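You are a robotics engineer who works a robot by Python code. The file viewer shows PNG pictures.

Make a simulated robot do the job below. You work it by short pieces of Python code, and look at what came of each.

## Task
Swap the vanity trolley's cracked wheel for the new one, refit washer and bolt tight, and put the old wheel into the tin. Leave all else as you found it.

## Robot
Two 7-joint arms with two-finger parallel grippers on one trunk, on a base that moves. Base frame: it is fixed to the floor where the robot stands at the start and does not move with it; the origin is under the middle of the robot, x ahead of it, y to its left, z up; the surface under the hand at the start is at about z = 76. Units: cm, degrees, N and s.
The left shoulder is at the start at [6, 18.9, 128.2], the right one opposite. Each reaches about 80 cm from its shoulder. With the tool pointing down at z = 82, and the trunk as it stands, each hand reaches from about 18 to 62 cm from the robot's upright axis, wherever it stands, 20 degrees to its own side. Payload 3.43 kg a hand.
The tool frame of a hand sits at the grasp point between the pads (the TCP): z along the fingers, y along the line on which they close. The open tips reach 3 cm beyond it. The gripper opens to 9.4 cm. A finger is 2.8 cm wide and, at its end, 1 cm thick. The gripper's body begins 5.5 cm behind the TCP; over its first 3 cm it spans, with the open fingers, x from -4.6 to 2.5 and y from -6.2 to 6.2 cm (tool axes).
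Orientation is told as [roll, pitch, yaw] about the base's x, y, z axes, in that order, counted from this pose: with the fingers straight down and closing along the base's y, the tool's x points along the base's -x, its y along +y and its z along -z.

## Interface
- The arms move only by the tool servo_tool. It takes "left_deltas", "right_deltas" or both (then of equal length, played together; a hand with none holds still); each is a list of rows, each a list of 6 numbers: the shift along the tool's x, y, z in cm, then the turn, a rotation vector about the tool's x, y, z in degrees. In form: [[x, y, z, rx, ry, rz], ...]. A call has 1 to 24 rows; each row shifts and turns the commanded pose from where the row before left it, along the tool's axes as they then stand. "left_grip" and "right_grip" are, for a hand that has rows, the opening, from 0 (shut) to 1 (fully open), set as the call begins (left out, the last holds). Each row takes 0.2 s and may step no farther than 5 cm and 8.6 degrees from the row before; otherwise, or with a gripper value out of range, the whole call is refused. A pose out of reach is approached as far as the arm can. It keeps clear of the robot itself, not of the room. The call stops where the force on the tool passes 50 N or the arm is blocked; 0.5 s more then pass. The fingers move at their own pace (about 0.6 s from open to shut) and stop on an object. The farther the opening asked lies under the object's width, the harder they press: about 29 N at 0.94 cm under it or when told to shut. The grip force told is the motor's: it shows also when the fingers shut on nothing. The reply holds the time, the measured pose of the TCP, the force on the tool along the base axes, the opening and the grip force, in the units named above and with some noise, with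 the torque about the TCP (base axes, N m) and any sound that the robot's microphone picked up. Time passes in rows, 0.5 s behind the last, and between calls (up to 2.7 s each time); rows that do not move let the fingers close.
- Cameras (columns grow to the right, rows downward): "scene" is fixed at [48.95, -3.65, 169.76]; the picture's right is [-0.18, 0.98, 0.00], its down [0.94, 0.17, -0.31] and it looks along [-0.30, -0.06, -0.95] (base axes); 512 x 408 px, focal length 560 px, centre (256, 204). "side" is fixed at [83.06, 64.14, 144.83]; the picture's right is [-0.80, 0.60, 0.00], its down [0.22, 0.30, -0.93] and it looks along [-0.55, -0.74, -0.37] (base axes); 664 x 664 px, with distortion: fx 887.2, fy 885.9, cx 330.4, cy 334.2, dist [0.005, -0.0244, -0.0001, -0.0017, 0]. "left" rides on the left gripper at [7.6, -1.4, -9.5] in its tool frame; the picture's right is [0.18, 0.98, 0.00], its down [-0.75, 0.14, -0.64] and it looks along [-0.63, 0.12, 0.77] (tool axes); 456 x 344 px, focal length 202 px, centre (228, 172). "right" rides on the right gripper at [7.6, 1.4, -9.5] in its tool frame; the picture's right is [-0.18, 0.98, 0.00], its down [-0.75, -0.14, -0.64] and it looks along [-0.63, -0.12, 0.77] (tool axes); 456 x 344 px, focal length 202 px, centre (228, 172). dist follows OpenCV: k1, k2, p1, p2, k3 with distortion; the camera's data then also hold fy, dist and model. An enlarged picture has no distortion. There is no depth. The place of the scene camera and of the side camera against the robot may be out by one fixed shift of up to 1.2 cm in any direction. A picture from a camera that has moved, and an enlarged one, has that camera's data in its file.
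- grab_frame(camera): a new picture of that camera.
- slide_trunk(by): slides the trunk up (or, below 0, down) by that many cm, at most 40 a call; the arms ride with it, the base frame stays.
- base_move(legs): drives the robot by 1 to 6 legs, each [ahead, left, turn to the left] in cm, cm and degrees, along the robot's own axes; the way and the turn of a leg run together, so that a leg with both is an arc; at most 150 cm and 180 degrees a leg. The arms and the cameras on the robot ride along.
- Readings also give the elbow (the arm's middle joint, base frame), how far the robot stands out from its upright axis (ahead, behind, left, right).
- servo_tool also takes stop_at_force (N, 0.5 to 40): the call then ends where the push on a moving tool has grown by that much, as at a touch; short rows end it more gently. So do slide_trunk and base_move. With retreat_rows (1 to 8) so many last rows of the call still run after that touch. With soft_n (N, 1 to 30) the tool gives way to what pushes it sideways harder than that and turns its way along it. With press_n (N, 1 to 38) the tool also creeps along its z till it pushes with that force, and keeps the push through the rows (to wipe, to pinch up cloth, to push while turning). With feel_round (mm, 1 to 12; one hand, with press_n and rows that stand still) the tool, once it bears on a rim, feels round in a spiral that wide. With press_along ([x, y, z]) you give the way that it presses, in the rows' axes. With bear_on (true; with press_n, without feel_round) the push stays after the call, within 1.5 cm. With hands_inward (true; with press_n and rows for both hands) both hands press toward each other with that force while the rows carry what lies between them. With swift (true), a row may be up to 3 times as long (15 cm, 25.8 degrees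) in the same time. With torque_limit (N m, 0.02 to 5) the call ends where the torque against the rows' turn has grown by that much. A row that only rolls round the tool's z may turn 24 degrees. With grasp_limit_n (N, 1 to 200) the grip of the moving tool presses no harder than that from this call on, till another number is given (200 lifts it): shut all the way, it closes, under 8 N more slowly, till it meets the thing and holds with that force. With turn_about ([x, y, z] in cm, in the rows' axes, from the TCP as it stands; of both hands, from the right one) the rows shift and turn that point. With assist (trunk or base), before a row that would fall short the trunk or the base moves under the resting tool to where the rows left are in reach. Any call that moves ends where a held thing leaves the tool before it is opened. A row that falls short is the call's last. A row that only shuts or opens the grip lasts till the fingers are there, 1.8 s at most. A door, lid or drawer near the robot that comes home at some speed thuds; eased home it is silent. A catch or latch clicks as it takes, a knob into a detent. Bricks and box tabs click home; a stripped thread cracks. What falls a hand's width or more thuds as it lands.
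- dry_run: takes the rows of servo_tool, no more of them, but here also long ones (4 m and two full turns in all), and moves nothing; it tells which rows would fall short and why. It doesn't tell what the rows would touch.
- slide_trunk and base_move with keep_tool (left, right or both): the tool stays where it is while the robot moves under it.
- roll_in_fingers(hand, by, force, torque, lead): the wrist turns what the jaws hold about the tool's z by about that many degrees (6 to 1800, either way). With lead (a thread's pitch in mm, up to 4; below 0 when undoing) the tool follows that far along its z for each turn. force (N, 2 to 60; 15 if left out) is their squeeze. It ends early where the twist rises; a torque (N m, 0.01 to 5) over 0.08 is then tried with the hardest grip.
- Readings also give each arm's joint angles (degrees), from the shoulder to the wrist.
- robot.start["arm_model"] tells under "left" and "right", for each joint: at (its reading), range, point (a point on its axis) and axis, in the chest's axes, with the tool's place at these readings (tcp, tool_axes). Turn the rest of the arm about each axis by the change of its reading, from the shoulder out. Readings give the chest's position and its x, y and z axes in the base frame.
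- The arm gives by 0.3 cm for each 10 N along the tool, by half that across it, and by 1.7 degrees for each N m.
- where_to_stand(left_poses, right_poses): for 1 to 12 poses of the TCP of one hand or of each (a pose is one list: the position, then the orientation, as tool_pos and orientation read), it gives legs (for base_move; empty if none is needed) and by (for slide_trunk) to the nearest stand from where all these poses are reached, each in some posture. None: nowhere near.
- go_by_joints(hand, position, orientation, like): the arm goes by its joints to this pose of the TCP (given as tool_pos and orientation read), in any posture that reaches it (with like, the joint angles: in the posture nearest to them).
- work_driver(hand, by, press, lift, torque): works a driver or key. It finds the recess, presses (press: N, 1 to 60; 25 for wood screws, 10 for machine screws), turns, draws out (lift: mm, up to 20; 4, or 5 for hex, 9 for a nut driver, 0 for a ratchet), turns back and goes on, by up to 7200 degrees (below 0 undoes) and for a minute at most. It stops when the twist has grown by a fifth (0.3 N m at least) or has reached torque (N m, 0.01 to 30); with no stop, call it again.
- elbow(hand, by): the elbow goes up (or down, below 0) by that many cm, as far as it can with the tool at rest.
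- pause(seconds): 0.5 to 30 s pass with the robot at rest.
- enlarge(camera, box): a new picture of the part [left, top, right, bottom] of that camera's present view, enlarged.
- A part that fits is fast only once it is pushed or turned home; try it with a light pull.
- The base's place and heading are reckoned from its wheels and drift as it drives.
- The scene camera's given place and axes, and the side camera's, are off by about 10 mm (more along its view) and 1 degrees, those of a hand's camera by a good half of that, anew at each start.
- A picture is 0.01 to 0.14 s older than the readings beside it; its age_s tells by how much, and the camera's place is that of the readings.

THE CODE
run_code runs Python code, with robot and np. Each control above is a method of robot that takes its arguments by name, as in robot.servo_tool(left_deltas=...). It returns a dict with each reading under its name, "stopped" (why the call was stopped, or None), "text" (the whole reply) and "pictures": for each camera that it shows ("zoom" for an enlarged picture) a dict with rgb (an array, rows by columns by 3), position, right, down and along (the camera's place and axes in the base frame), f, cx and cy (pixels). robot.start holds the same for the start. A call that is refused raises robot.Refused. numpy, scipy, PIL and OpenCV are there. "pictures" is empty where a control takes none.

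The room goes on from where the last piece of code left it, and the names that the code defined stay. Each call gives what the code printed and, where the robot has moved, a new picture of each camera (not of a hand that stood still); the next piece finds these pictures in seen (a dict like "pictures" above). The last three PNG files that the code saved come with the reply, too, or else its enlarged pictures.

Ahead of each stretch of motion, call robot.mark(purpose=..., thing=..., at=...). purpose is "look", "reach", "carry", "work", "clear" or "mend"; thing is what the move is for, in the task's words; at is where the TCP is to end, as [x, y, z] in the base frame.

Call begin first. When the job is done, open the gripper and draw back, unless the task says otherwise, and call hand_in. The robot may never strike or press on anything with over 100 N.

Request:
begin()

```text
The code runs in /workdir/runs/start0.
time: 0.0
left_tool_pos: [34.38, 6.48, 121.33]
left_orientation: [0.0, 0.0, 0.0]
left_contact_force: [0.3, 0.0, -0.5]
left_torque: [0.0, -0.01, -0.01]
left_gripper_width: 9.38
left_grip_force: 0.0
left_joint angles: [-23.5, 8.4, 4.5, 121.9, 0.0, 45.1, 23.5]
left_elbow: [14.65, 15.27, 158.43]
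right_tool_pos: [31.46, -26.89, 115.36]
right_orientation: [0.0, 0.2, 0.2]
right_contact_force: [-0.1, 0.6, 0.3]
right_torque: [-0.03, 0.04, -0.03]
right_gripper_width: 9.41
right_grip_force: 0.1
right_joint angles: [17.6, 5.2, 14.9, 130.3, 0.0, 29.6, -17.6]
right_elbow: [15.62, -22.03, 157.71]
trunk travel left (down, up): [-85.4, 13.6]
robot x, y, heading: [-0.22, 0.01, 0.0]
stands out: [39.7, 23.0, 27.4, 33.2]
chest position: [0.08, -0.08, 128.16]
chest axes: [[1.0, 0.0, -0.0009], [0.0, 1.0, 0.0005], [0.0009, -0.0005, 1.0]]
at 0 s; pictures: scene, right, left, side
```

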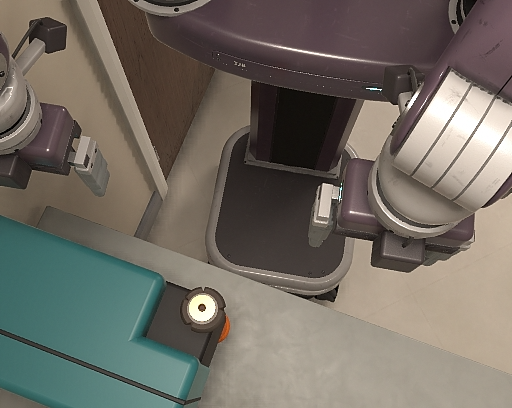

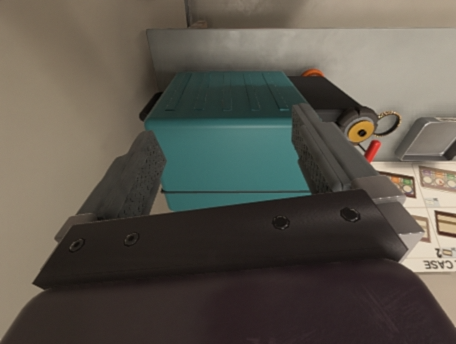

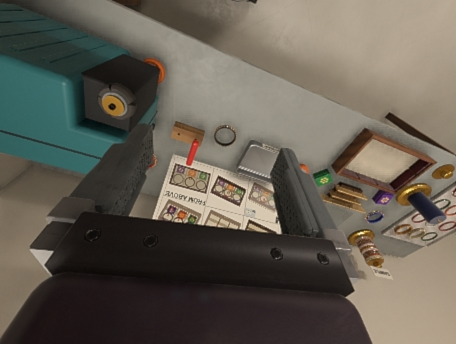

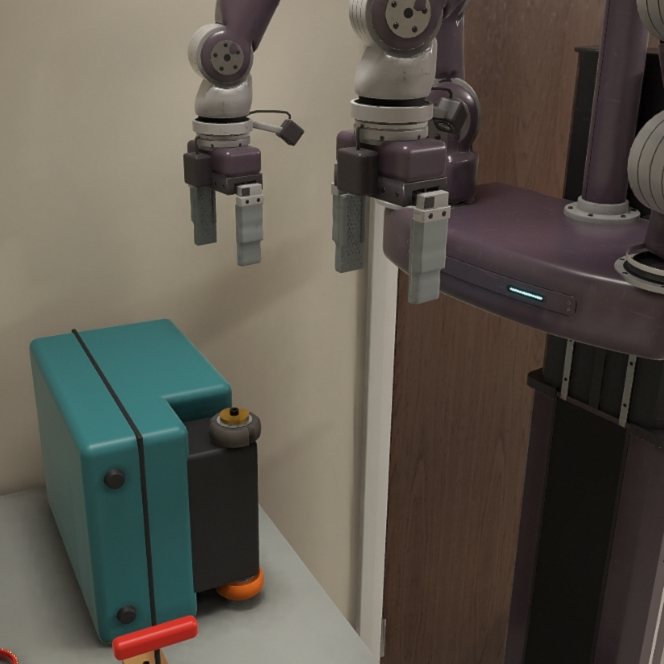

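```python
from PIL import Image
import cv2
S=robot.start
print(S.keys())
for k,p in S['pictures'].items():
    print(k,{a:(b if a!='rgb' else b.shape) for a,b in p.items()})
print(S['arm_model'])
def save(p,n): Image.fromarray(p['rgb']).save(n)
z1=robot.enlarge(camera='scene',box=[160,270,250,360])
z2=robot.enlarge(camera='side',box=[180,380,290,490])
z3=robot.enlarge(camera='left',box=[140,90,320,225])
for z in (z1,z2,z3):
    p=z['pictures']['zoom'];print({a:(b if a!='rgb' else b.shape) for a,b in p.items()})
```

```text
dict_keys(['stopped', 'text', 'time', 'left_tool_pos', 'left_orientation', 'left_contact_force', 'left_torque', 'left_gripper_width', 'left_grip_force', 'left_joint angles', 'left_elbow', 'right_tool_pos', 'right_orientation', 'right_contact_force', 'right_torque', 'right_gripper_width', 'right_grip_force', 'right_joint angles', 'right_elbow', 'trunk travel left (down, up)', 'robot x, y, heading', 'stands out', 'chest position', 'chest axes', 'pictures', 'arm_model'])
scene {'position': array([ 48.95,  -3.65, 169.76]), 'right': array([-0.1811,  0.9835,  0.    ]), 'down': array([ 0.936 ,  0.1723, -0.307 ]), 'along': array([-0.3019, -0.0556, -0.9517]), 'f': 560.5, 'cx': 256.0, 'cy': 204.0, 'age_s': 0.028, 'rgb': (408, 512, 3)}
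right {'position': array([ 23.8 , -25.64, 124.65]), 'right': array([ 1.850e-01,  9.827e-01, -4.000e-04]), 'down': array([ 0.7538, -0.1417,  0.6417]), 'along': array([ 0.6306, -0.119 , -0.7669]), 'f': 201.8, 'cx': 228.0, 'cy': 172.0, 'age_s': 0.042, 'rgb': (344, 456, 3)}
left {'position': array([ 26.82,   5.12, 130.89]), 'right': array([-1.844e-01,  9.829e-01, -2.000e-04]), 'down': array([0.7538, 0.1415, 0.6417]), 'along': array([ 0.6307,  0.1182, -0.7669]), 'f': 201.8, 'cx': 228.0, 'cy': 172.0, 'age_s': 0.04, 'rgb': (344, 456, 3)}
side {'position': array([ 83.06,  64.14, 144.83]), 'right': array([-0.8019,  0.5974,  0.    ]), 'down': array([ 0.2218,  0.2978, -0.9285]), 'along': array([-0.5547, -0.7446, -0.3714]), 'f': 887.2, 'cx': 330.4, 'cy': 334.2, 'fy': 885.9, 'dist': array([ 0.005 , -0.0244, -0.0001, -0.0017,  0.    ]), 'model': 'radial', 'age_s': 0.048, 'rgb': (664, 664, 3)}
{'left': {'at': [-23.48, 8.38, 4.53, 121.95, 0.0, 45.14, 23.48], 'range': [[-129.0, 129.0], [-18.0, 155.0], [-26.0, 95.0], [2.0, 147.0], [-164.0, 164.0], [-115.0, 55.0], [-172.0, 172.0]], 'point': [[5.9, 18.94, -9.96], [5.89, 18.95, 0.04], [8.0, 18.04, 15.74], [14.34, 15.28, 30.45], [22.21, 11.86, 26.81], [34.18, 6.66, 13.85], [34.19, 6.66, 6.85]], 'axis': [[-0.0009, 0.0005, 1.0], [0.3984, 0.9172, -0.0001], [0.3984, 0.9172, -0.0001], [0.3984, 0.9172, -0.0001], [-0.6508, 0.2828, 0.7046], [0.3984, 0.9172, -0.0001], [-0.001, 0.0005, 1.0]], 'slides': [False, False, False, False, False, False, False], 'tcp': [34.2, 6.65, -6.65], 'tool_axes': [[-1.0, 0.0, -0.001], [0.0, 1.0, -0.0005], [0.001, -0.0005, -1.0]]}, 'right': {'at': [17.64, 5.19, 14.91, 130.32, 0.0, 29.58, -17.64], 'range': [[-129.0, 129.0], [-18.0, 155.0], [-26.0, 95.0], [2.0, 147.0], [-164.0, 164.0], [-115.0, 55.0], [-172.0, 172.0]], 'point':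 [[5.9, -18.82, -9.94], [5.89, -18.82, 0.06], [7.24, -19.24, 15.87], [15.53, -21.88, 29.59], [22.49, -24.09, 23.79], [31.15, -26.85, 7.8], [31.16, -26.85, 0.8]], 'axis': [[0.0009, -0.0005, -1.0], [0.3031, 0.953, -0.0002], [0.3031, 0.953, -0.0002], [0.3031, 0.953, -0.0002], [0.4712, -0.1501, -0.8692], [0.3031, 0.953, -0.0002], [0.0008, -0.0005, -1.0]], 'slides': [False, False, False, False, False, False, False], 'tcp': [31.17, -26.86, -12.7], 'tool_axes': [[-1.0, 0.0, -0.0008], [0.0, 1.0, -0.0005], [0.0008, -0.0005, -1.0]]}}
{'position': array([ 48.95,  -3.65, 169.76]), 'right': array([-0.1811,  0.9835,  0.    ]), 'down': array([ 0.936 ,  0.1723, -0.307 ]), 'along': array([-0.3019, -0.0556, -0.9517]), 'f': 2540.9, 'cx': 487.2, 'cy': -299.2, 'age_s': 0.028, 'rgb': (408, 512, 3)}
{'position': array([ 83.06,  64.14, 144.83]), 'right': array([-0.8019,  0.5974,  0.    ]), 'down': array([ 0.2218,  0.2978, -0.9285]), 'along': array([-0.5547, -0.7446, -0.3714]), 'f': 5349.9, 'cx': 906.6, 'cy': -276.6, 'age_s': 0.048, 'rgb': (664, 664, 3)}
{'position': array([ 26.82,   5.12, 130.89]), 'right': array([-1.844e-01,  9.829e-01, -2.000e-04]), 'down': array([0.7538, 0.1415, 0.6417]), 'along': array([ 0.6307,  0.1182, -0.7669]), 'f': 511.3, 'cx': 222.9, 'cy': 208.7, 'age_s': 0.04, 'rgb': (344, 456, 3)}
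at 0 s; pictures: 002_zoom.png, 003_zoom.png, 004_zoom.png
```

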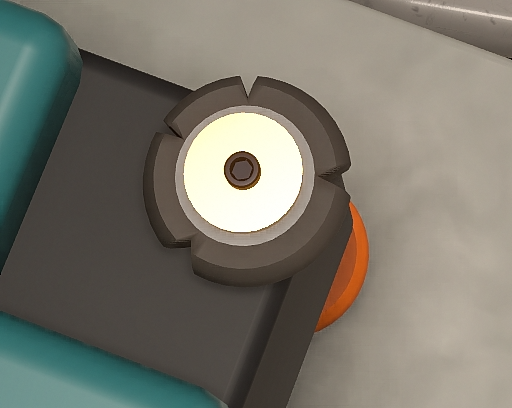

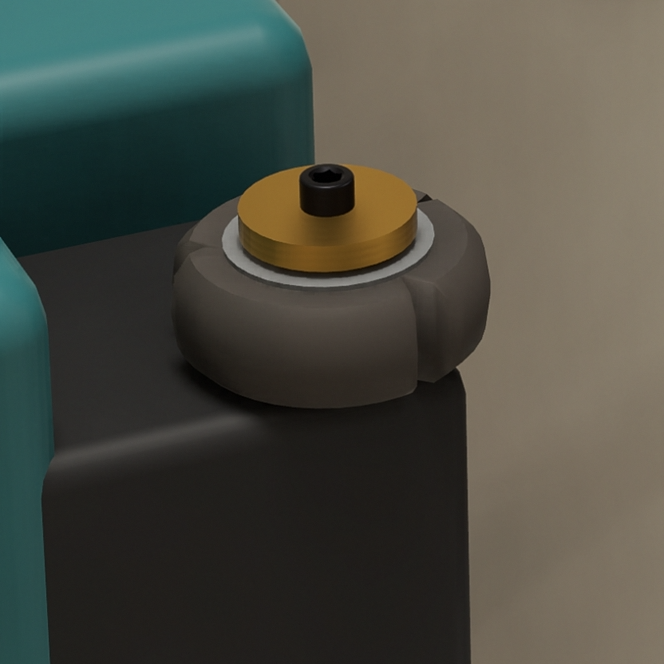

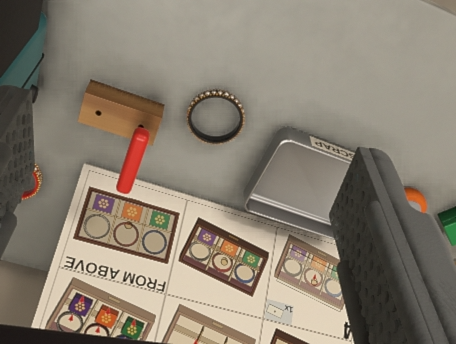

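```python
Z={}
def zoom(cam,box,name=None):
    p=robot.enlarge(camera=cam,box=box)['pictures']['zoom']
    if name: Z[name]=p
    return p
Z['s_wheel']=z1['pictures']['zoom'];Z['d_wheel']=z2['pictures']['zoom'];Z['l_mid']=z3['pictures']['zoom']
zoom('side',[90,554,200,664],'d_key')
zoom('right',[326,80,456,190],'r_all')
zoom('left',[270,110,456,280],'l_right')
```

```text
at 0 s; pictures: 005_zoom.png, 006_zoom.png, 007_zoom.png
```

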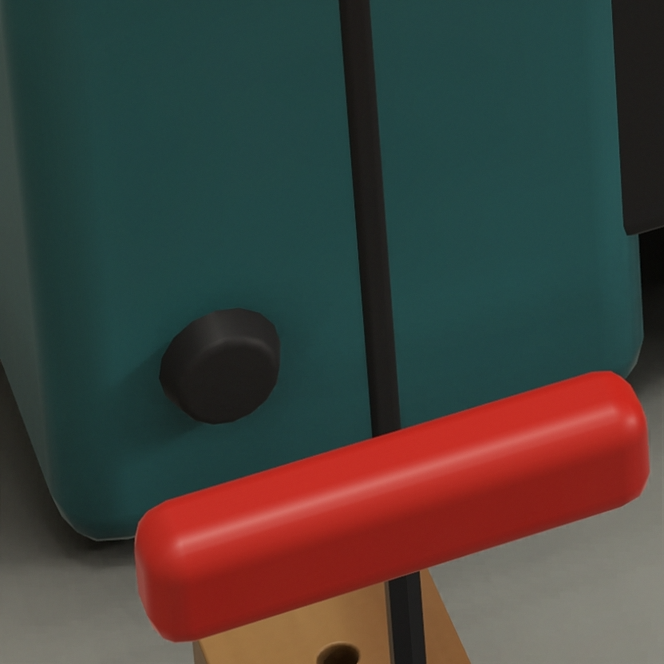

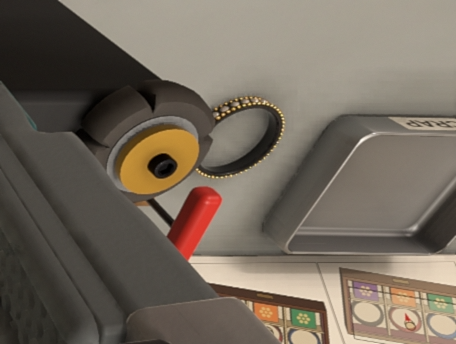

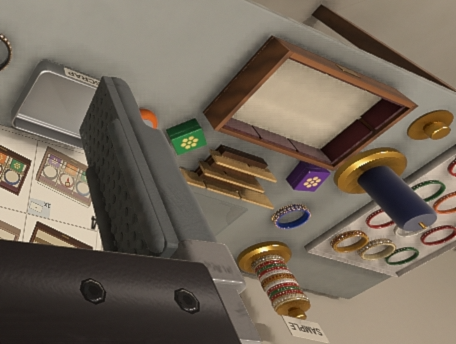

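```python
zoom('left',[152,112,228,170],'l_key')
zoom('left',[78,72,154,130],'l_wheel')
zoom('right',[322,98,398,156],'r_wheel')
```

```text
at 0 s; pictures: 008_zoom.png, 009_zoom.png, 010_zoom.png
```

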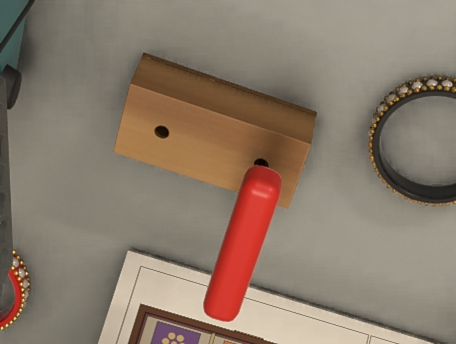

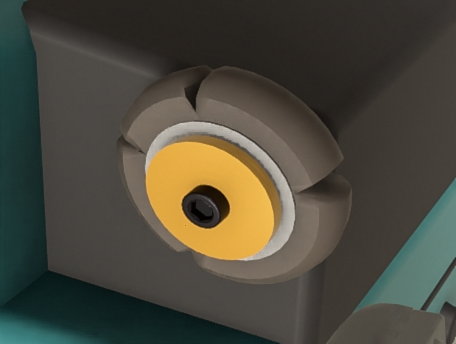

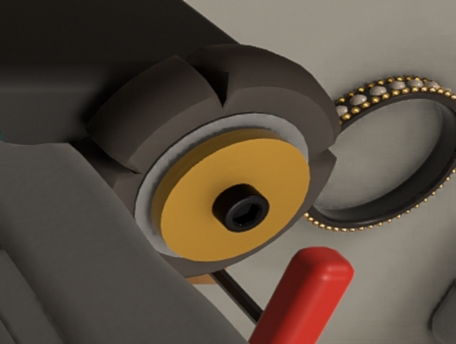

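```python
from scipy.spatial.transform import Rotation as Rot
np.set_printoptions(precision=3,suppress=True)
def ray(p,u,v):
    fy=p.get('fy',p['f'])
    d=np.array(p['along'])+np.array(p['right'])*(u-p['cx'])/p['f']+np.array(p['down'])*(v-p['cy'])/fy
    return np.array(p['position'],float),d/np.linalg.norm(d)
def tri(rs):
    A=np.zeros((3,3));b=np.zeros(3)
    for o,d in rs:
        M=np.eye(3)-np.outer(d,d);A+=M;b+=M@o
    x=np.linalg.solve(A,b)
    return x,[round(float(np.linalg.norm(np.cross(x-o,d))),2) for o,d in rs]
def onz(p,u,v,z):
    o,d=ray(p,u,v);return o+d*(z-o[2])/d[2]
def proj(p,X):
    d=np.array(X)-p['position'];w=d@p['along']
    return np.stack([p['cx']+p['f']*(d@p['right'])/w,p['cy']+p.get('fy',p['f'])*(d@p['down'])/w],-1)
rs=[ray(Z['s_wheel'],241.5,170),ray(Z['d_wheel'],327,175),ray(Z['l_wheel'],201.5,209.5),ray(Z['r_wheel'],246,213)]
print(tri(rs),tri(rs[:2]),tri(rs[2:]))
B=tri(rs)[0]
for n in ['s_wheel','d_wheel','l_wheel','r_wheel']:
    p=Z[n];print(n,(B-p['position'])@p['along']/p['f'])
# key handle
print('key near end',tri([ray(Z['d_key'],612,392),ray(Z['l_key'],263,180),ray(Z['r_wheel'],327,265)]))
print('key far end',tri([ray(Z['d_key'],168,525),ray(Z['l_key'],221,312)]))
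P=S['pictures']
for z in (76,78,79,80):
  print(z,'holes',onz(Z['l_key'],161,131,z),onz(Z['l_key'],261,163,z),onz(Z['d_key'],338,655,z))
print('tin',[onz(Z['l_mid'],u,v,78) for u,v in [(280,127),(245,210),(355,152)]])
print('tin r',[onz(Z['r_all'],u,v,78) for u,v in [(357,127),(288,252)]])
print('new wheel',onz(Z['l_mid'],410,200,77))
print('bangle',onz(Z['l_mid'],216,116,76.5))
print('table edge',onz(P['left'],130,14,76),onz(P['left'],400,128,76),onz(P['scene'],48,207,76),onz(P['scene'],510,376,76))
```

```text
(array([ 40.886, -10.664, 101.538]), [1.15, 0.76, 1.24, 0.96]) (array([ 40.744, -11.303, 101.74 ]), [0.77, 0.77]) (array([ 41.469, -10.065, 100.404]), [0.8, 0.8])
s_wheel 0.02666455847681463
d_wheel 0.01778947136610056
l_wheel 0.024654130834550418
r_wheel 0.022316191978573537
key near end (array([52.976,  1.753, 88.122]), [0.34, 1.06, 1.06])
key far end (array([60.212,  1.15 , 89.382]), [0.16, 0.16])
76 holes [59.859 -4.062 76.   ] [60.809  1.174 76.   ] [53.591 -8.816 76.   ]
78 holes [58.655 -3.727 78.   ] [59.57   1.318 78.   ] [54.447 -6.696 78.   ]
79 holes [58.053 -3.56  79.   ] [58.951  1.39  79.   ] [54.875 -5.636 79.   ]
80 holes [57.451 -3.393 80.   ] [58.332  1.462 80.   ] [55.303 -4.576 80.   ]
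tin [array([56.606, 17.612, 78.   ]), array([69.991, 16.25 , 78.   ]), array([58.339, 27.614, 78.   ])]
tin r [array([54.81, 18.12, 78.  ]), array([67.208, 17.177, 78.   ])]
new wheel [64.95  38.059 77.   ]
bangle [57.396 10.002 76.5  ]
table edge [ 32.445 -15.202  76.   ] [45.531 61.106 76.   ] [ 26.361 -44.922  76.   ] [40.278 36.059 76.   ]
at 0 s; pictures: none, as the robot has not moved
```

```python
zoom('left',[275,140,351,198],'l_orange')
zoom('left',[120,110,310,253],'l_between')
zoom('right',[380,105,456,163],'r_tin')
print('base front',onz(P['scene'],215,262,25),onz(P['scene'],335,290,25),onz(P['scene'],275,291,25))
print('chest front',[onz(P['scene'],u,v,112) for u,v in [(150,30),(240,72),(380,100)]])
```

```text
base front [ 20.719 -19.799  25.   ] [22.31  12.214 25.   ] [25.374 -3.001 25.   ]
chest front [array([ 11.301, -23.552, 112.   ]), array([ 14.982, -11.811, 112.   ]), array([ 15.663,   4.743, 112.   ])]
at 0 s; pictures: 011_zoom.png, 012_zoom.png, 013_zoom.png
```

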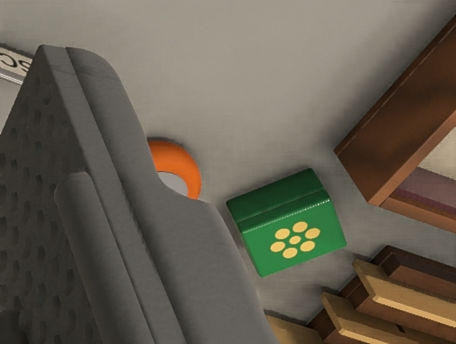

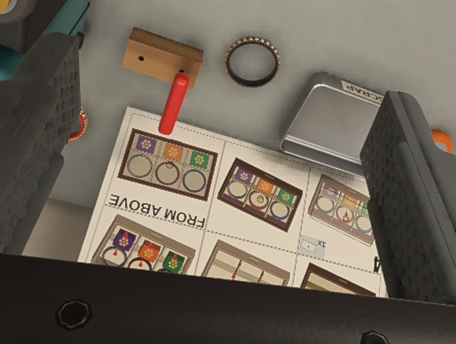

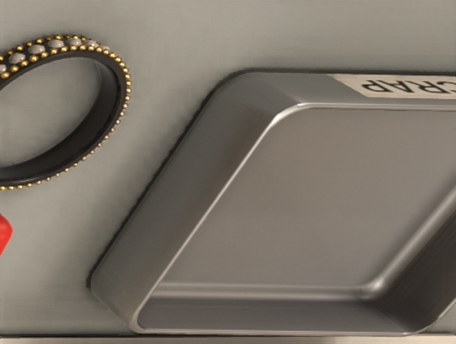

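```python
from scipy.optimize import least_squares
print('new wheel',onz(Z['l_orange'],158,188,78))
AM=S['arm_model']
R0=np.array([[-1,0,0],[0,1,0],[0,0,-1.]])
def Rori(o): return Rot.from_euler('xyz',o,degrees=True).as_matrix()@R0
def oriR(R): return Rot.from_matrix(R@R0.T).as_euler('xyz',degrees=True)
def fk(h,q):
    m=AM[h];R=np.eye(3);t=np.zeros(3)
    for i in range(7):
        r=Rot.from_rotvec(np.array(m['axis'][i])*np.radians(q[i]-m['at'][i])).as_matrix();p=np.array(m['point'][i])
        t=t+R@(p-r@p);R=R@r
    return R@np.array(m['tcp'])+t,R@np.array(m['tool_axes']).T
def ik(h,p,o,chest):
    m=AM[h];lo,hi=np.array(m['range']).T;Rt=Rori(o);pt=np.array(p)-chest
    def f(q):
        a,R=fk(h,q);return np.r_[a-pt,Rot.from_matrix(R@Rt.T).as_rotvec()*40,(q-(lo+hi)/2)*2e-4]
    r=least_squares(f,m['at'],bounds=(lo,hi));return np.round(r.x),round(float(np.linalg.norm(r.fun[:6])),2)
LP=[[41,-10.5,108,0,0,-55],[41,-10.5,100,0,0,-55],[58,-3.6,82,0,0,-10],[64,37,79,0,0,0],[62,23,80,0,0,0]]
RP=[[41,-10.5,112,0,0,0],[41,-10.5,117,0,0,0],[57.5,1.3,88,0,0,-10],[44,-30,117,0,0,0]]
print(robot.where_to_stand(left_poses=LP,right_poses=RP)['text'])
for ch in ([8,9,121],[9,10,122]):
    print(ch)
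    for p in LP: print(' L',p,ik('left',p[:3],p[3:],np.array(ch)))
    for p in RP: print(' R',p,ik('right',p[:3],p[3:],np.array(ch)))
```

```text
new wheel [65.575 37.792 78.   ]
legs: [[22.5, 0.0, 0.0], [0.0, 0.0, -30.0]]
by: -10.0
[8, 9, 121]
 L [41, -10.5, 108, 0, 0, -55] (array([-55.,  36.,  12.,  79.,   0.,  53.,  -0.]), 0.0)
 L [41, -10.5, 100, 0, 0, -55] (array([-55.,  43.,  15.,  79.,   0.,  43.,  -0.]), 0.0)
 L [58, -3.6, 82, 0, 0, -10] (array([-36.,  88.,   3.,  41.,   0.,  49.,  26.]), 0.0)
 L [64, 37, 79, 0, 0, 0] (array([ 10.,  84.,   9.,  49.,  -0.,  38., -10.]), 0.0)
 L [62, 23, 80, 0, 0, 0] (array([-6., 75., 15., 59., -0., 32.,  6.]), 0.0)
 R [41, -10.5, 112, 0, 0, 0] (array([  1.,   0.,  15., 126.,   0.,  39.,  -1.]), 0.0)
 R [41, -10.5, 117, 0, 0, 0] (array([  1.,  -4.,  11., 123.,   0.,  50.,  -1.]), 0.0)
 R [57.5, 1.3, 88, 0, 0, -10] (array([-14.,  55.,  20.,  77.,   0.,  28.,  24.]), 0.0)
 R [44, -30, 117, 0, 0, 0] (array([ 34.,  11.,  10., 104.,  -0.,  55., -34.]), 0.0)
[9, 10, 122]
 L [41, -10.5, 108, 0, 0, -55] (array([-56.,  37.,  12.,  79.,   0.,  52.,   1.]), 0.0)
 L [41, -10.5, 100, 0, 0, -55] (array([-57.,  45.,  15.,  78.,   0.,  42.,   1.]), 0.0)
 L [58, -3.6, 82, 0, 0, -10] (array([-37.,  90.,   3.,  40.,   0.,  48.,  27.]), 0.0)
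 L [64, 37, 79, 0, 0, 0] (array([ 9., 83., 11., 51., -0., 35., -9.]), 0.0)
 L [62, 23, 80, 0, 0, 0] (array([-7., 75., 16., 60., -0., 29.,  7.]), 0.0)
 R [41, -10.5, 112, 0, 0, 0] (array([  4.,   0.,  15., 129.,   0.,  36.,  -4.]), 0.0)
 R [41, -10.5, 117, 0, 0, 0] (array([  4.,  -5.,  12., 126.,   0.,  47.,  -4.]), 0.0)
 R [57.5, 1.3, 88, 0, 0, -10] (array([-13.,  55.,  21.,  79.,   0.,  25.,  23.]), 0.0)
 R [44, -30, 117, 0, 0, 0] (array([ 36.,  11.,  12., 104.,  -0.,  53., -36.]), 0.0)
at 0 s; pictures: scene, side
```

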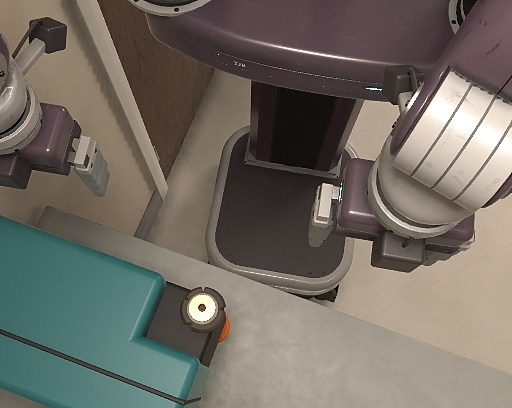

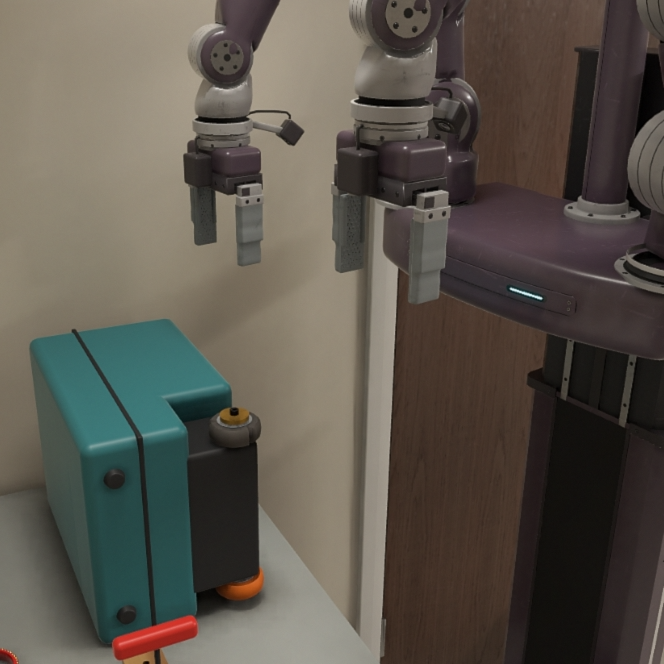

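```python
import time
def hires(cam,k=3,box=None):
    p0=robot.grab_frame(camera=cam)['pictures'][cam];H,W=p0['rgb'].shape[:2]
    if box is None: box=[0,0,W,H]
    out=dict(p0);out.pop('fy',None);out.pop('dist',None)
    out['f']=p0['f']*k;out['cx']=(p0['cx']-box[0])*k;out['cy']=(p0['cy']-box[1])*k
    w,h=int((box[2]-box[0])*k),int((box[3]-box[1])*k);can=np.zeros((h,w,3),np.uint8)
    tw,th=int(W/k),int(H/k)
    nx=max(1,int(np.ceil((box[2]-box[0]-2)/(tw-2))));ny=max(1,int(np.ceil((box[3]-box[1]-2)/(th-2))))
    for x in np.linspace(box[0],box[2]-tw,nx):
        for y in np.linspace(box[1],box[3]-th,ny):
            x=int(round(x));y=int(round(y))
            z=robot.enlarge(camera=cam,box=[x,y,x+tw,y+th])['pictures']['zoom']
            s=out['f']/z['f']
            M=np.array([[s,0,out['cx']-.5-s*(z['cx']-.5)],[0,s,out['cy']-.5-s*(z['cy']-.5)]])
            im=cv2.warpAffine(z['rgb'],M,(w,h),flags=cv2.INTER_CUBIC,borderMode=cv2.BORDER_REPLICATE)
            m=cv2.warpAffine(np.ones((H,W),np.uint8),M,(w,h),flags=cv2.INTER_NEAREST)>0
            can[m]=im[m]
    out['rgb']=can;return out
t=time.time()
V={}
V['L0']=hires('left');V['R0']=hires('right');V['S0']=hires('scene',2);V['D0']=hires('side',2)
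print(time.time()-t)
print('trolley top',tri([ray(P['scene'],160,280),ray(P['side'],226,383)]),tri([ray(P['scene'],135,338),ray(P['side'],162,398)]))
robot.mark(purpose='reach',thing='hex key',at=[57.5,1.3,89])
r=robot.base_move(legs=[[9,8,0]]);print(r['text'])
save(V['L0'],'a.png')
```

```text
34.49950051307678
trolley top (array([ 38.45 , -16.952, 102.091]), [0.78, 0.78]) (array([ 45.73 , -18.347, 101.827]), [0.71, 0.71])
time: 1.9
left_tool_pos: [43.48, 14.45, 121.42]
left_orientation: [0.0, 0.1, -0.1]
left_contact_force: [-0.7, 0.2, 0.2]
left_torque: [0.0, -0.01, -0.01]
left_gripper_width: 9.38
left_grip_force: 0.0
left_joint angles: [-23.5, 8.3, 4.5, 122.0, 0.0, 45.3, 23.5]
left_elbow: [23.85, 23.17, 158.73]
right_tool_pos: [40.4, -19.05, 115.29]
right_orientation: [0.1, 0.1, -0.2]
right_contact_force: [0.1, 0.1, -0.2]
right_torque: [-0.04, -0.03, -0.04]
right_gripper_width: 9.41
right_grip_force: 0.0
right_joint angles: [17.6, 5.1, 14.9, 130.4, 0.0, 29.7, -17.6]
right_elbow: [24.76, -13.82, 157.6]
trunk travel left (down, up): [-85.4, 13.6]
robot x, y, heading: [9.21, 8.31, -0.4]
stands out: [39.6, 25.8, 27.4, 33.2]
chest position: [9.22, 7.82, 128.13]
chest axes: [[1.0, -0.0043, -0.0008], [0.0043, 1.0, 0.0005], [0.0008, -0.0005, 1.0]]
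at 2 s; pictures: scene, right, left, side, a.png
```

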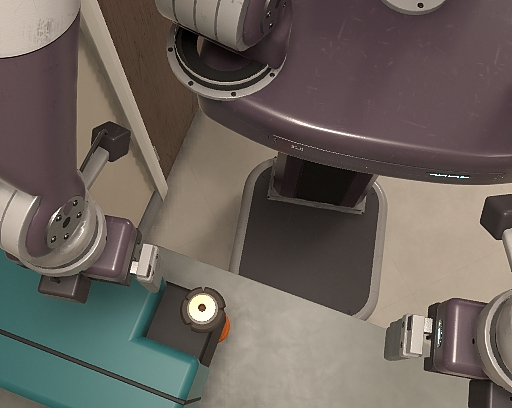

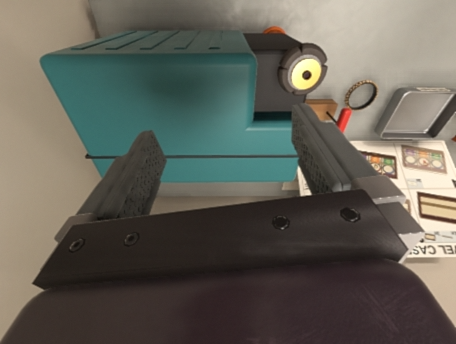

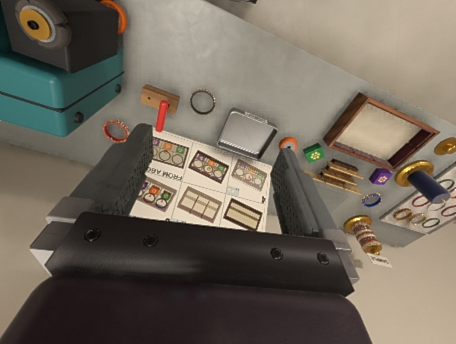

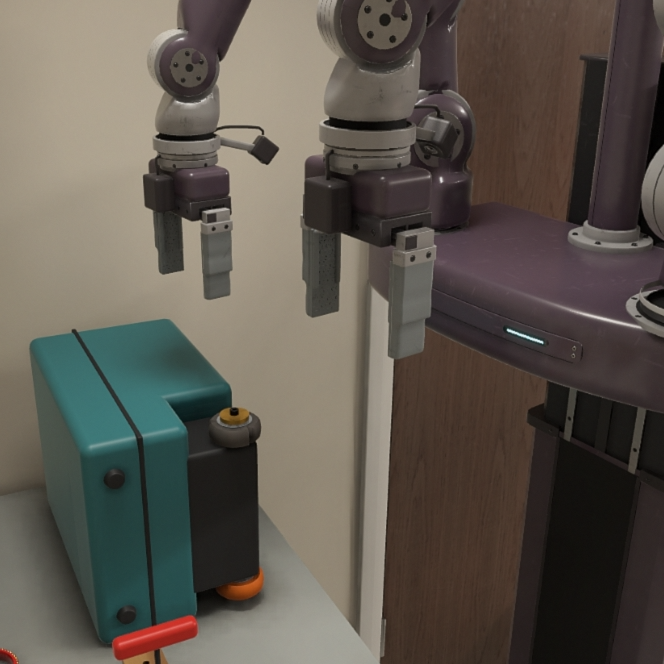

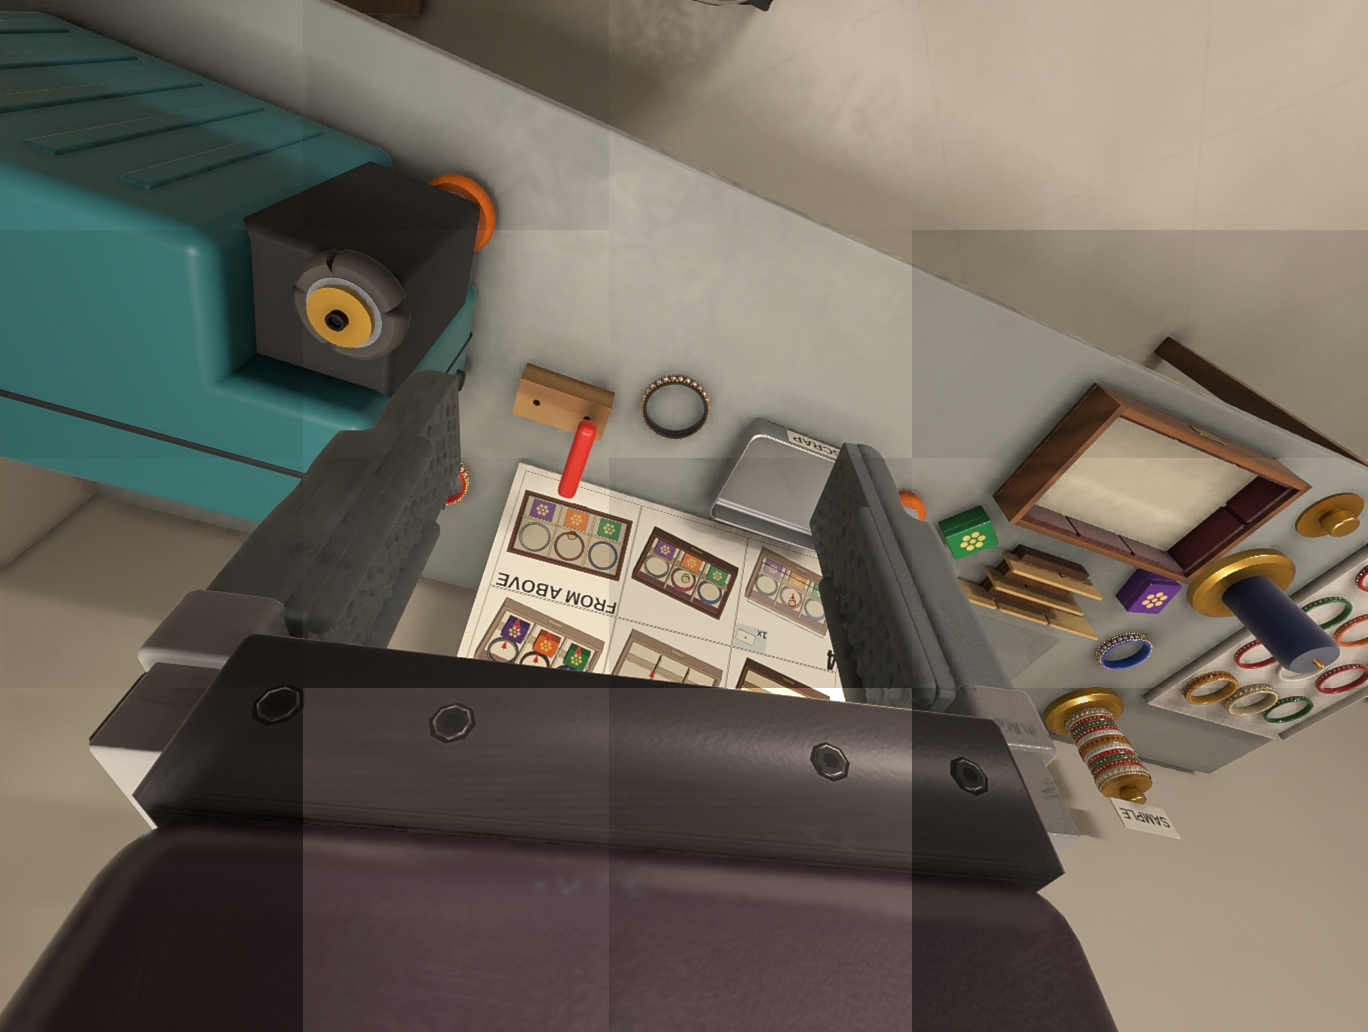

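```python
g=[robot.grab_frame(camera='left') for i in range(4)]
print(g[0]['text'],g[0].keys())
for a in g: p=a['pictures']['left'];print(p['position'],p['along'],p['right'])
V['L1']=hires('left');V['R1']=hires('right');V['S1']=hires('scene',2);V['D1']=hires('side',2)
RD={'0':S,'1':r}
save(V['L1'],'a.png');save(V['R1'],'b.png');save(V['D1'],'c.png')
```

```text
taken dict_keys(['stopped', 'text', 'taken', 'pictures'])
[ 35.94  13.17 130.91] [ 0.63   0.118 -0.767] [-0.181  0.984  0.003]
[ 35.94  13.17 130.91] [ 0.63   0.118 -0.767] [-0.181  0.984  0.003]
[ 35.94  13.17 130.91] [ 0.63   0.118 -0.767] [-0.181  0.984  0.003]
[ 35.94  13.17 130.91] [ 0.63   0.118 -0.767] [-0.181  0.984  0.003]
at 2 s; pictures: a.png, b.png, c.png
```

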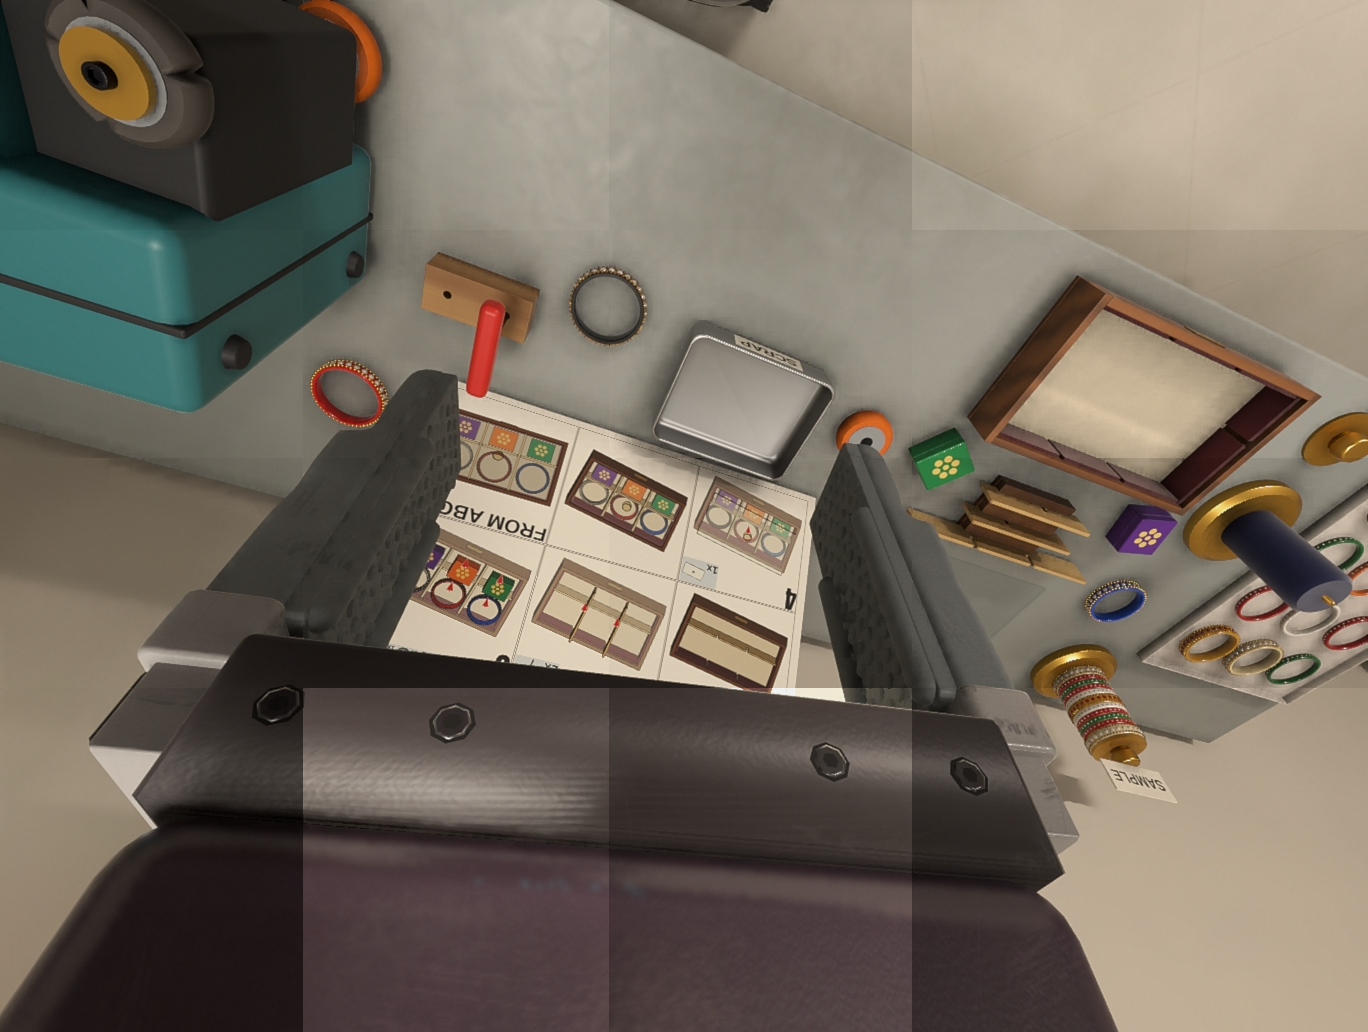

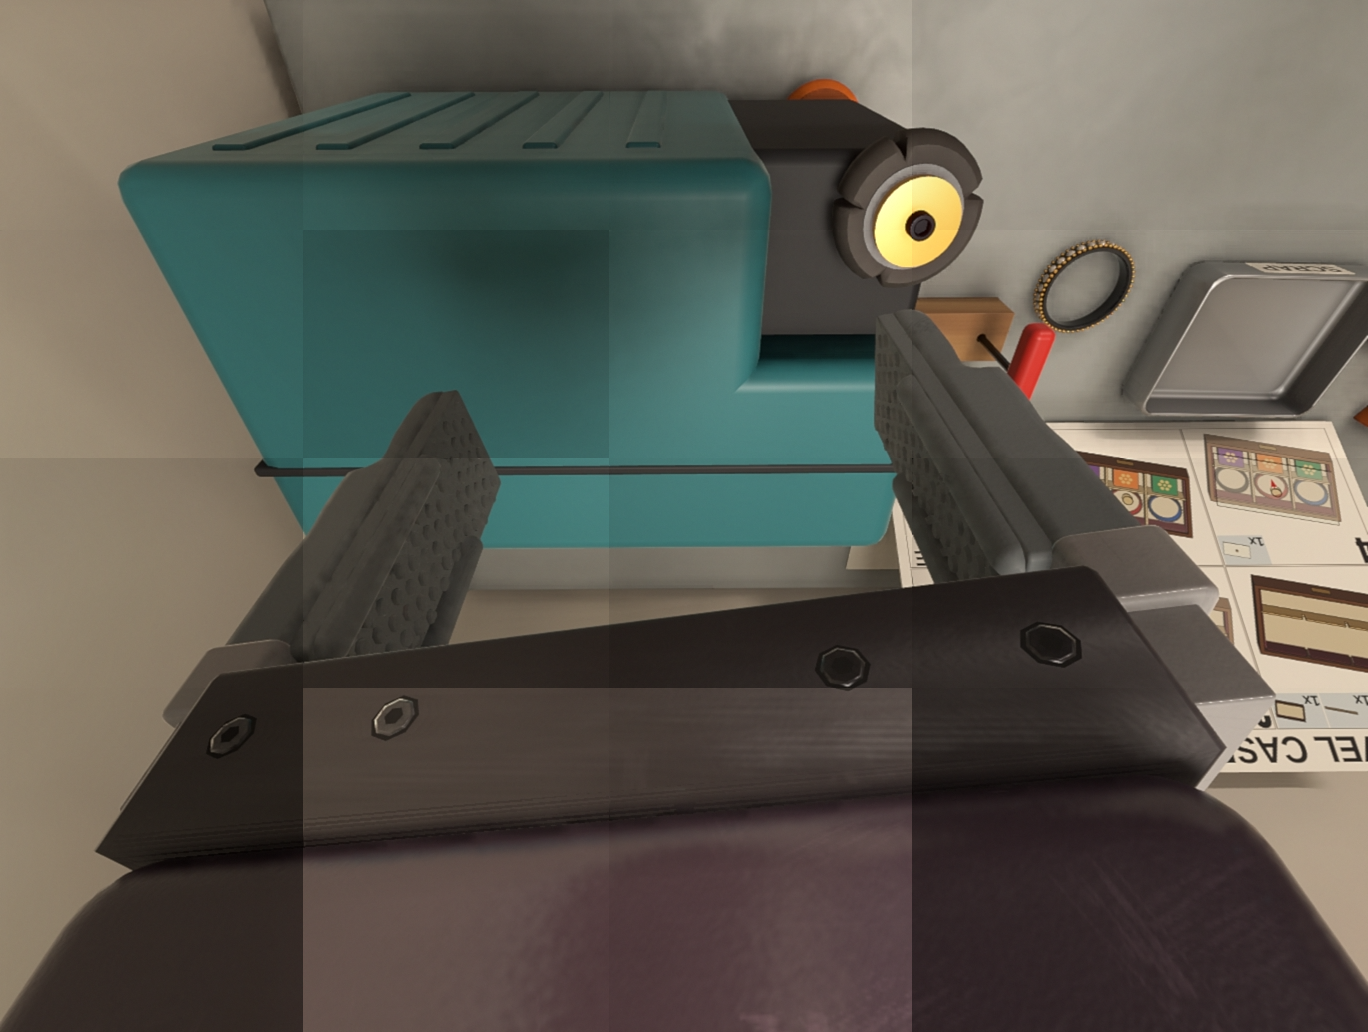

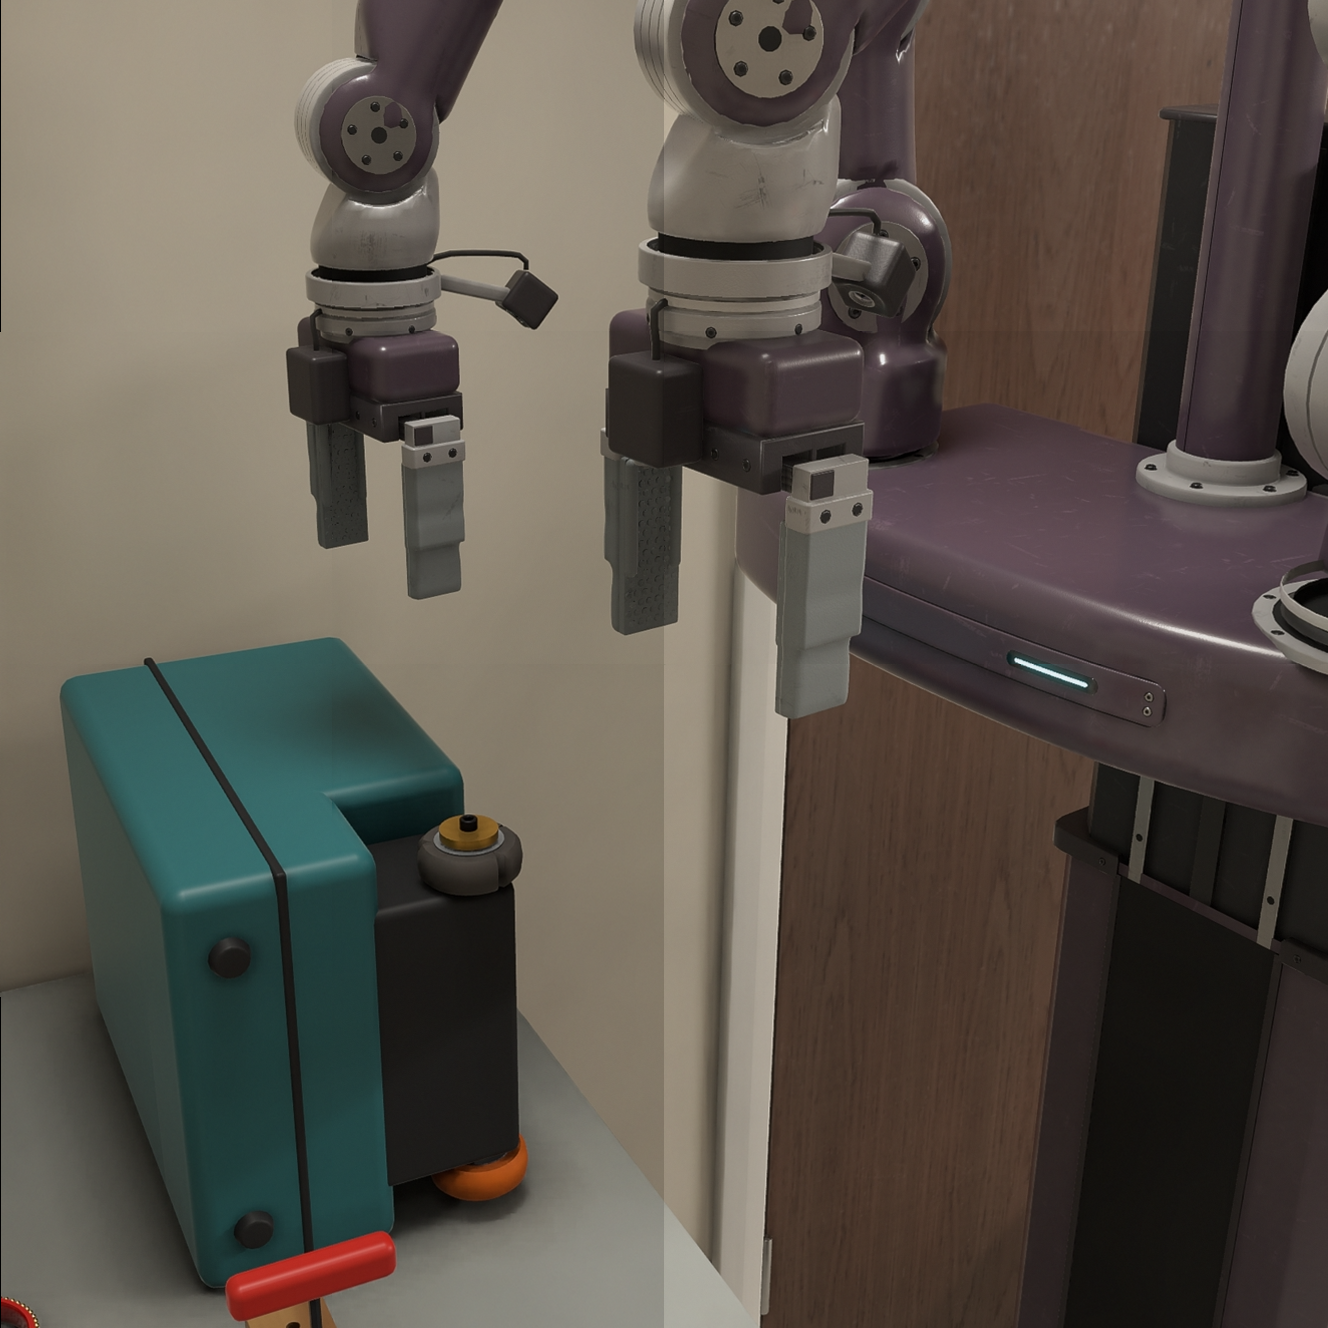

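```python
from scipy.interpolate import PchipInterpolator
def camR(p):
    M=np.array([p['right'],p['down'],p['along']]).T;u,_,vt=np.linalg.svd(M);return u@vt
# nominal mounts (tool frame)
Ml=R0.T@camR(P['left']);print(Ml)
Ml=np.array([[.1844,.9829,0],[-.7538,.1414,-.6417],[-.6307,.1183,.7669]]).T;u,_,vt=np.linalg.svd(Ml);Ml=u@vt
Mr=np.diag([1,-1,1])@Ml@np.diag([-1,1,1])
MN={'left':(Ml,np.array([7.6,-1.4,-9.5])),'right':(Mr,np.array([7.6,1.4,-9.5]))}
def toolpose(h,p=None):
    if p is None: p=robot.grab_frame(camera=h)['pictures'][h]
    R=camR(p)@MN[h][0].T;return np.array(p['position'])-R@MN[h][1],R
for h,n in (('left','L0'),('left','L1'),('right','R0'),('right','R1')):
    t,R=toolpose(h,V[n]);print(n,t,oriR(R))
def rows_for(t0,Rs,wps,speed=3.5,rspeed=7,nmin=2):
    # wps: [(pos,R)], smooth path through them
    pts=[np.r_[t0,0,0,0]]+[np.r_[p,np.degrees(Rot.from_matrix(R@Rs.T).as_rotvec())] for p,R in wps]
    pts=np.array(pts,float);d=np.diff(pts,axis=0)
    L=np.maximum(np.linalg.norm(d[:,:3],axis=1)/speed,np.linalg.norm(d[:,3:],axis=1)/rspeed)+1e-4
    s=np.r_[0,np.cumsum(L)];sp=PchipInterpolator(s,pts)
    n=max(nmin,int(np.ceil(s[-1]*1.25)))
    n=min(n,24)
    while True:
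        k=(np.arange(n)+.5)/n;w=np.minimum(1,np.minimum(k,1-k)/.2+.1);u=np.r_[0,np.cumsum(w)]/w.sum()
        q=sp(u*s[-1]);rows=[];tp,Rp=t0,Rs
        for x in q[1:]:
            R=Rot.from_rotvec(np.radians(x[3:])).as_matrix()@Rs
            rows.append(np.r_[Rp.T@(x[:3]-tp),np.degrees(Rot.from_matrix(Rp.T@R).as_rotvec())]);tp,Rp=x[:3],R
        rows=np.array(rows)
        if np.linalg.norm(rows[:,:3],axis=1).max()<4.95 and np.linalg.norm(rows[:,3:],axis=1).max()<8.5: break
        n+=1
    assert n<=24,n
    return rows.tolist()
def rep(h,r):
    t,R=toolpose(h)
    print(h,'pose',t,oriR(R),'| read',r[h+'_tool_pos'],'F',r[h+'_contact_force'],'T',r[h+'_torque'],'w',r[h+'_gripper_width'],'g',r[h+'_grip_force'],'stop',r['stopped'],'chest',r['chest position'])
    for l in r['text'].split('\n'):
        if not l.startswith(('time','left_','right_','trunk','robot x','stands','chest')): print('   ',l)
def go(h,wps,grip=None,speed=3.5,rspeed=7,nmin=2,tail=0,**kw):
    global last
    t0,Rs=toolpose(h)
    wps=[(np.array(p,float),(Rori([0,0,o]) if np.ndim(o)==0 else Rori(o) if np.ndim(o)==1 else o)) for p,o in wps]
    a={h+'_deltas':rows_for(t0,Rs,wps,speed,rspeed,nmin)+[[0]*6]*tail}
    if grip is not None: a[h+'_grip']=grip/9.4
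    last=robot.servo_tool(**a,**kw);rep(h,last);return last
for z in (88,89,90):
    a,b=onz(V['L1'],492,310,z),onz(V['L1'],477,392,z);print(z,a,b,(a+b)/2,np.degrees(np.arctan2(*(b-a)[[1,0]])))
print(tri([ray(V['L1'],492,310),ray(V['R1'],1041,333)]),tri([ray(V['L1'],506,316),ray(V['R1'],982,338)]))
```

```text
[[ 0.184 -0.754 -0.631]
 [ 0.983  0.142  0.118]
 [ 0.    -0.642  0.767]]
L0 [ 34.42    6.518 121.39 ] [-0.01  -0.001  0.   ]
L1 [ 43.534  14.568 121.405] [ 0.166  0.069 -0.219]
R0 [ 31.398 -27.048 115.15 ] [-0.021  0.004 -0.037]
R1 [ 40.277 -19.121 115.293] [ 0.03   0.05  -0.193]
88 [54.665  2.716 88.   ] [61.562  1.429 88.   ] [58.114  2.072 88.   ] -10.574190761414089
89 [54.229  2.96  89.   ] [60.965  1.702 89.   ] [57.597  2.331 89.   ] -10.574190761414096
90 [53.793  3.203 90.   ] [60.368  1.976 90.   ] [57.08  2.59 90.  ] -10.574190761414075
(array([54.314,  2.527, 86.342]), [0.99, 0.99]) (array([57.891,  1.889, 78.833]), [1.01, 1.01])
at 2 s; pictures: none, as the robot has not moved
```

```python
robot.mark(purpose='reach',thing='hex key',at=[57.5,1.5,89])
r=go('right',[([52,-3.5,111],-8),([57.3,1.5,97],-10.5)],grip=5.0)
RD['2']=r
V['R2']=hires('right');V['D2']=hires('side',2);V['L2']=hires('left');V['S2']=hires('scene',2)
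save(V['R2'],'a.png');save(V['D2'],'b.png');save(V['L2'],'c.png')
```

```text
right pose [57.271  1.666 97.198] [ -0.184   0.122 -10.308] | read [57.53, 1.51, 97.23] F [0.8, 0.3, 0.3] T [-0.03, -0.01, 0.0] w 4.99 g 0.0 stop None chest [9.35, 8.06, 128.18]
    right joints allow a turn about the tool's z of: [140.0, -200.0]
at 5 s; pictures: scene, right, side, a.png, b.png, c.png
```

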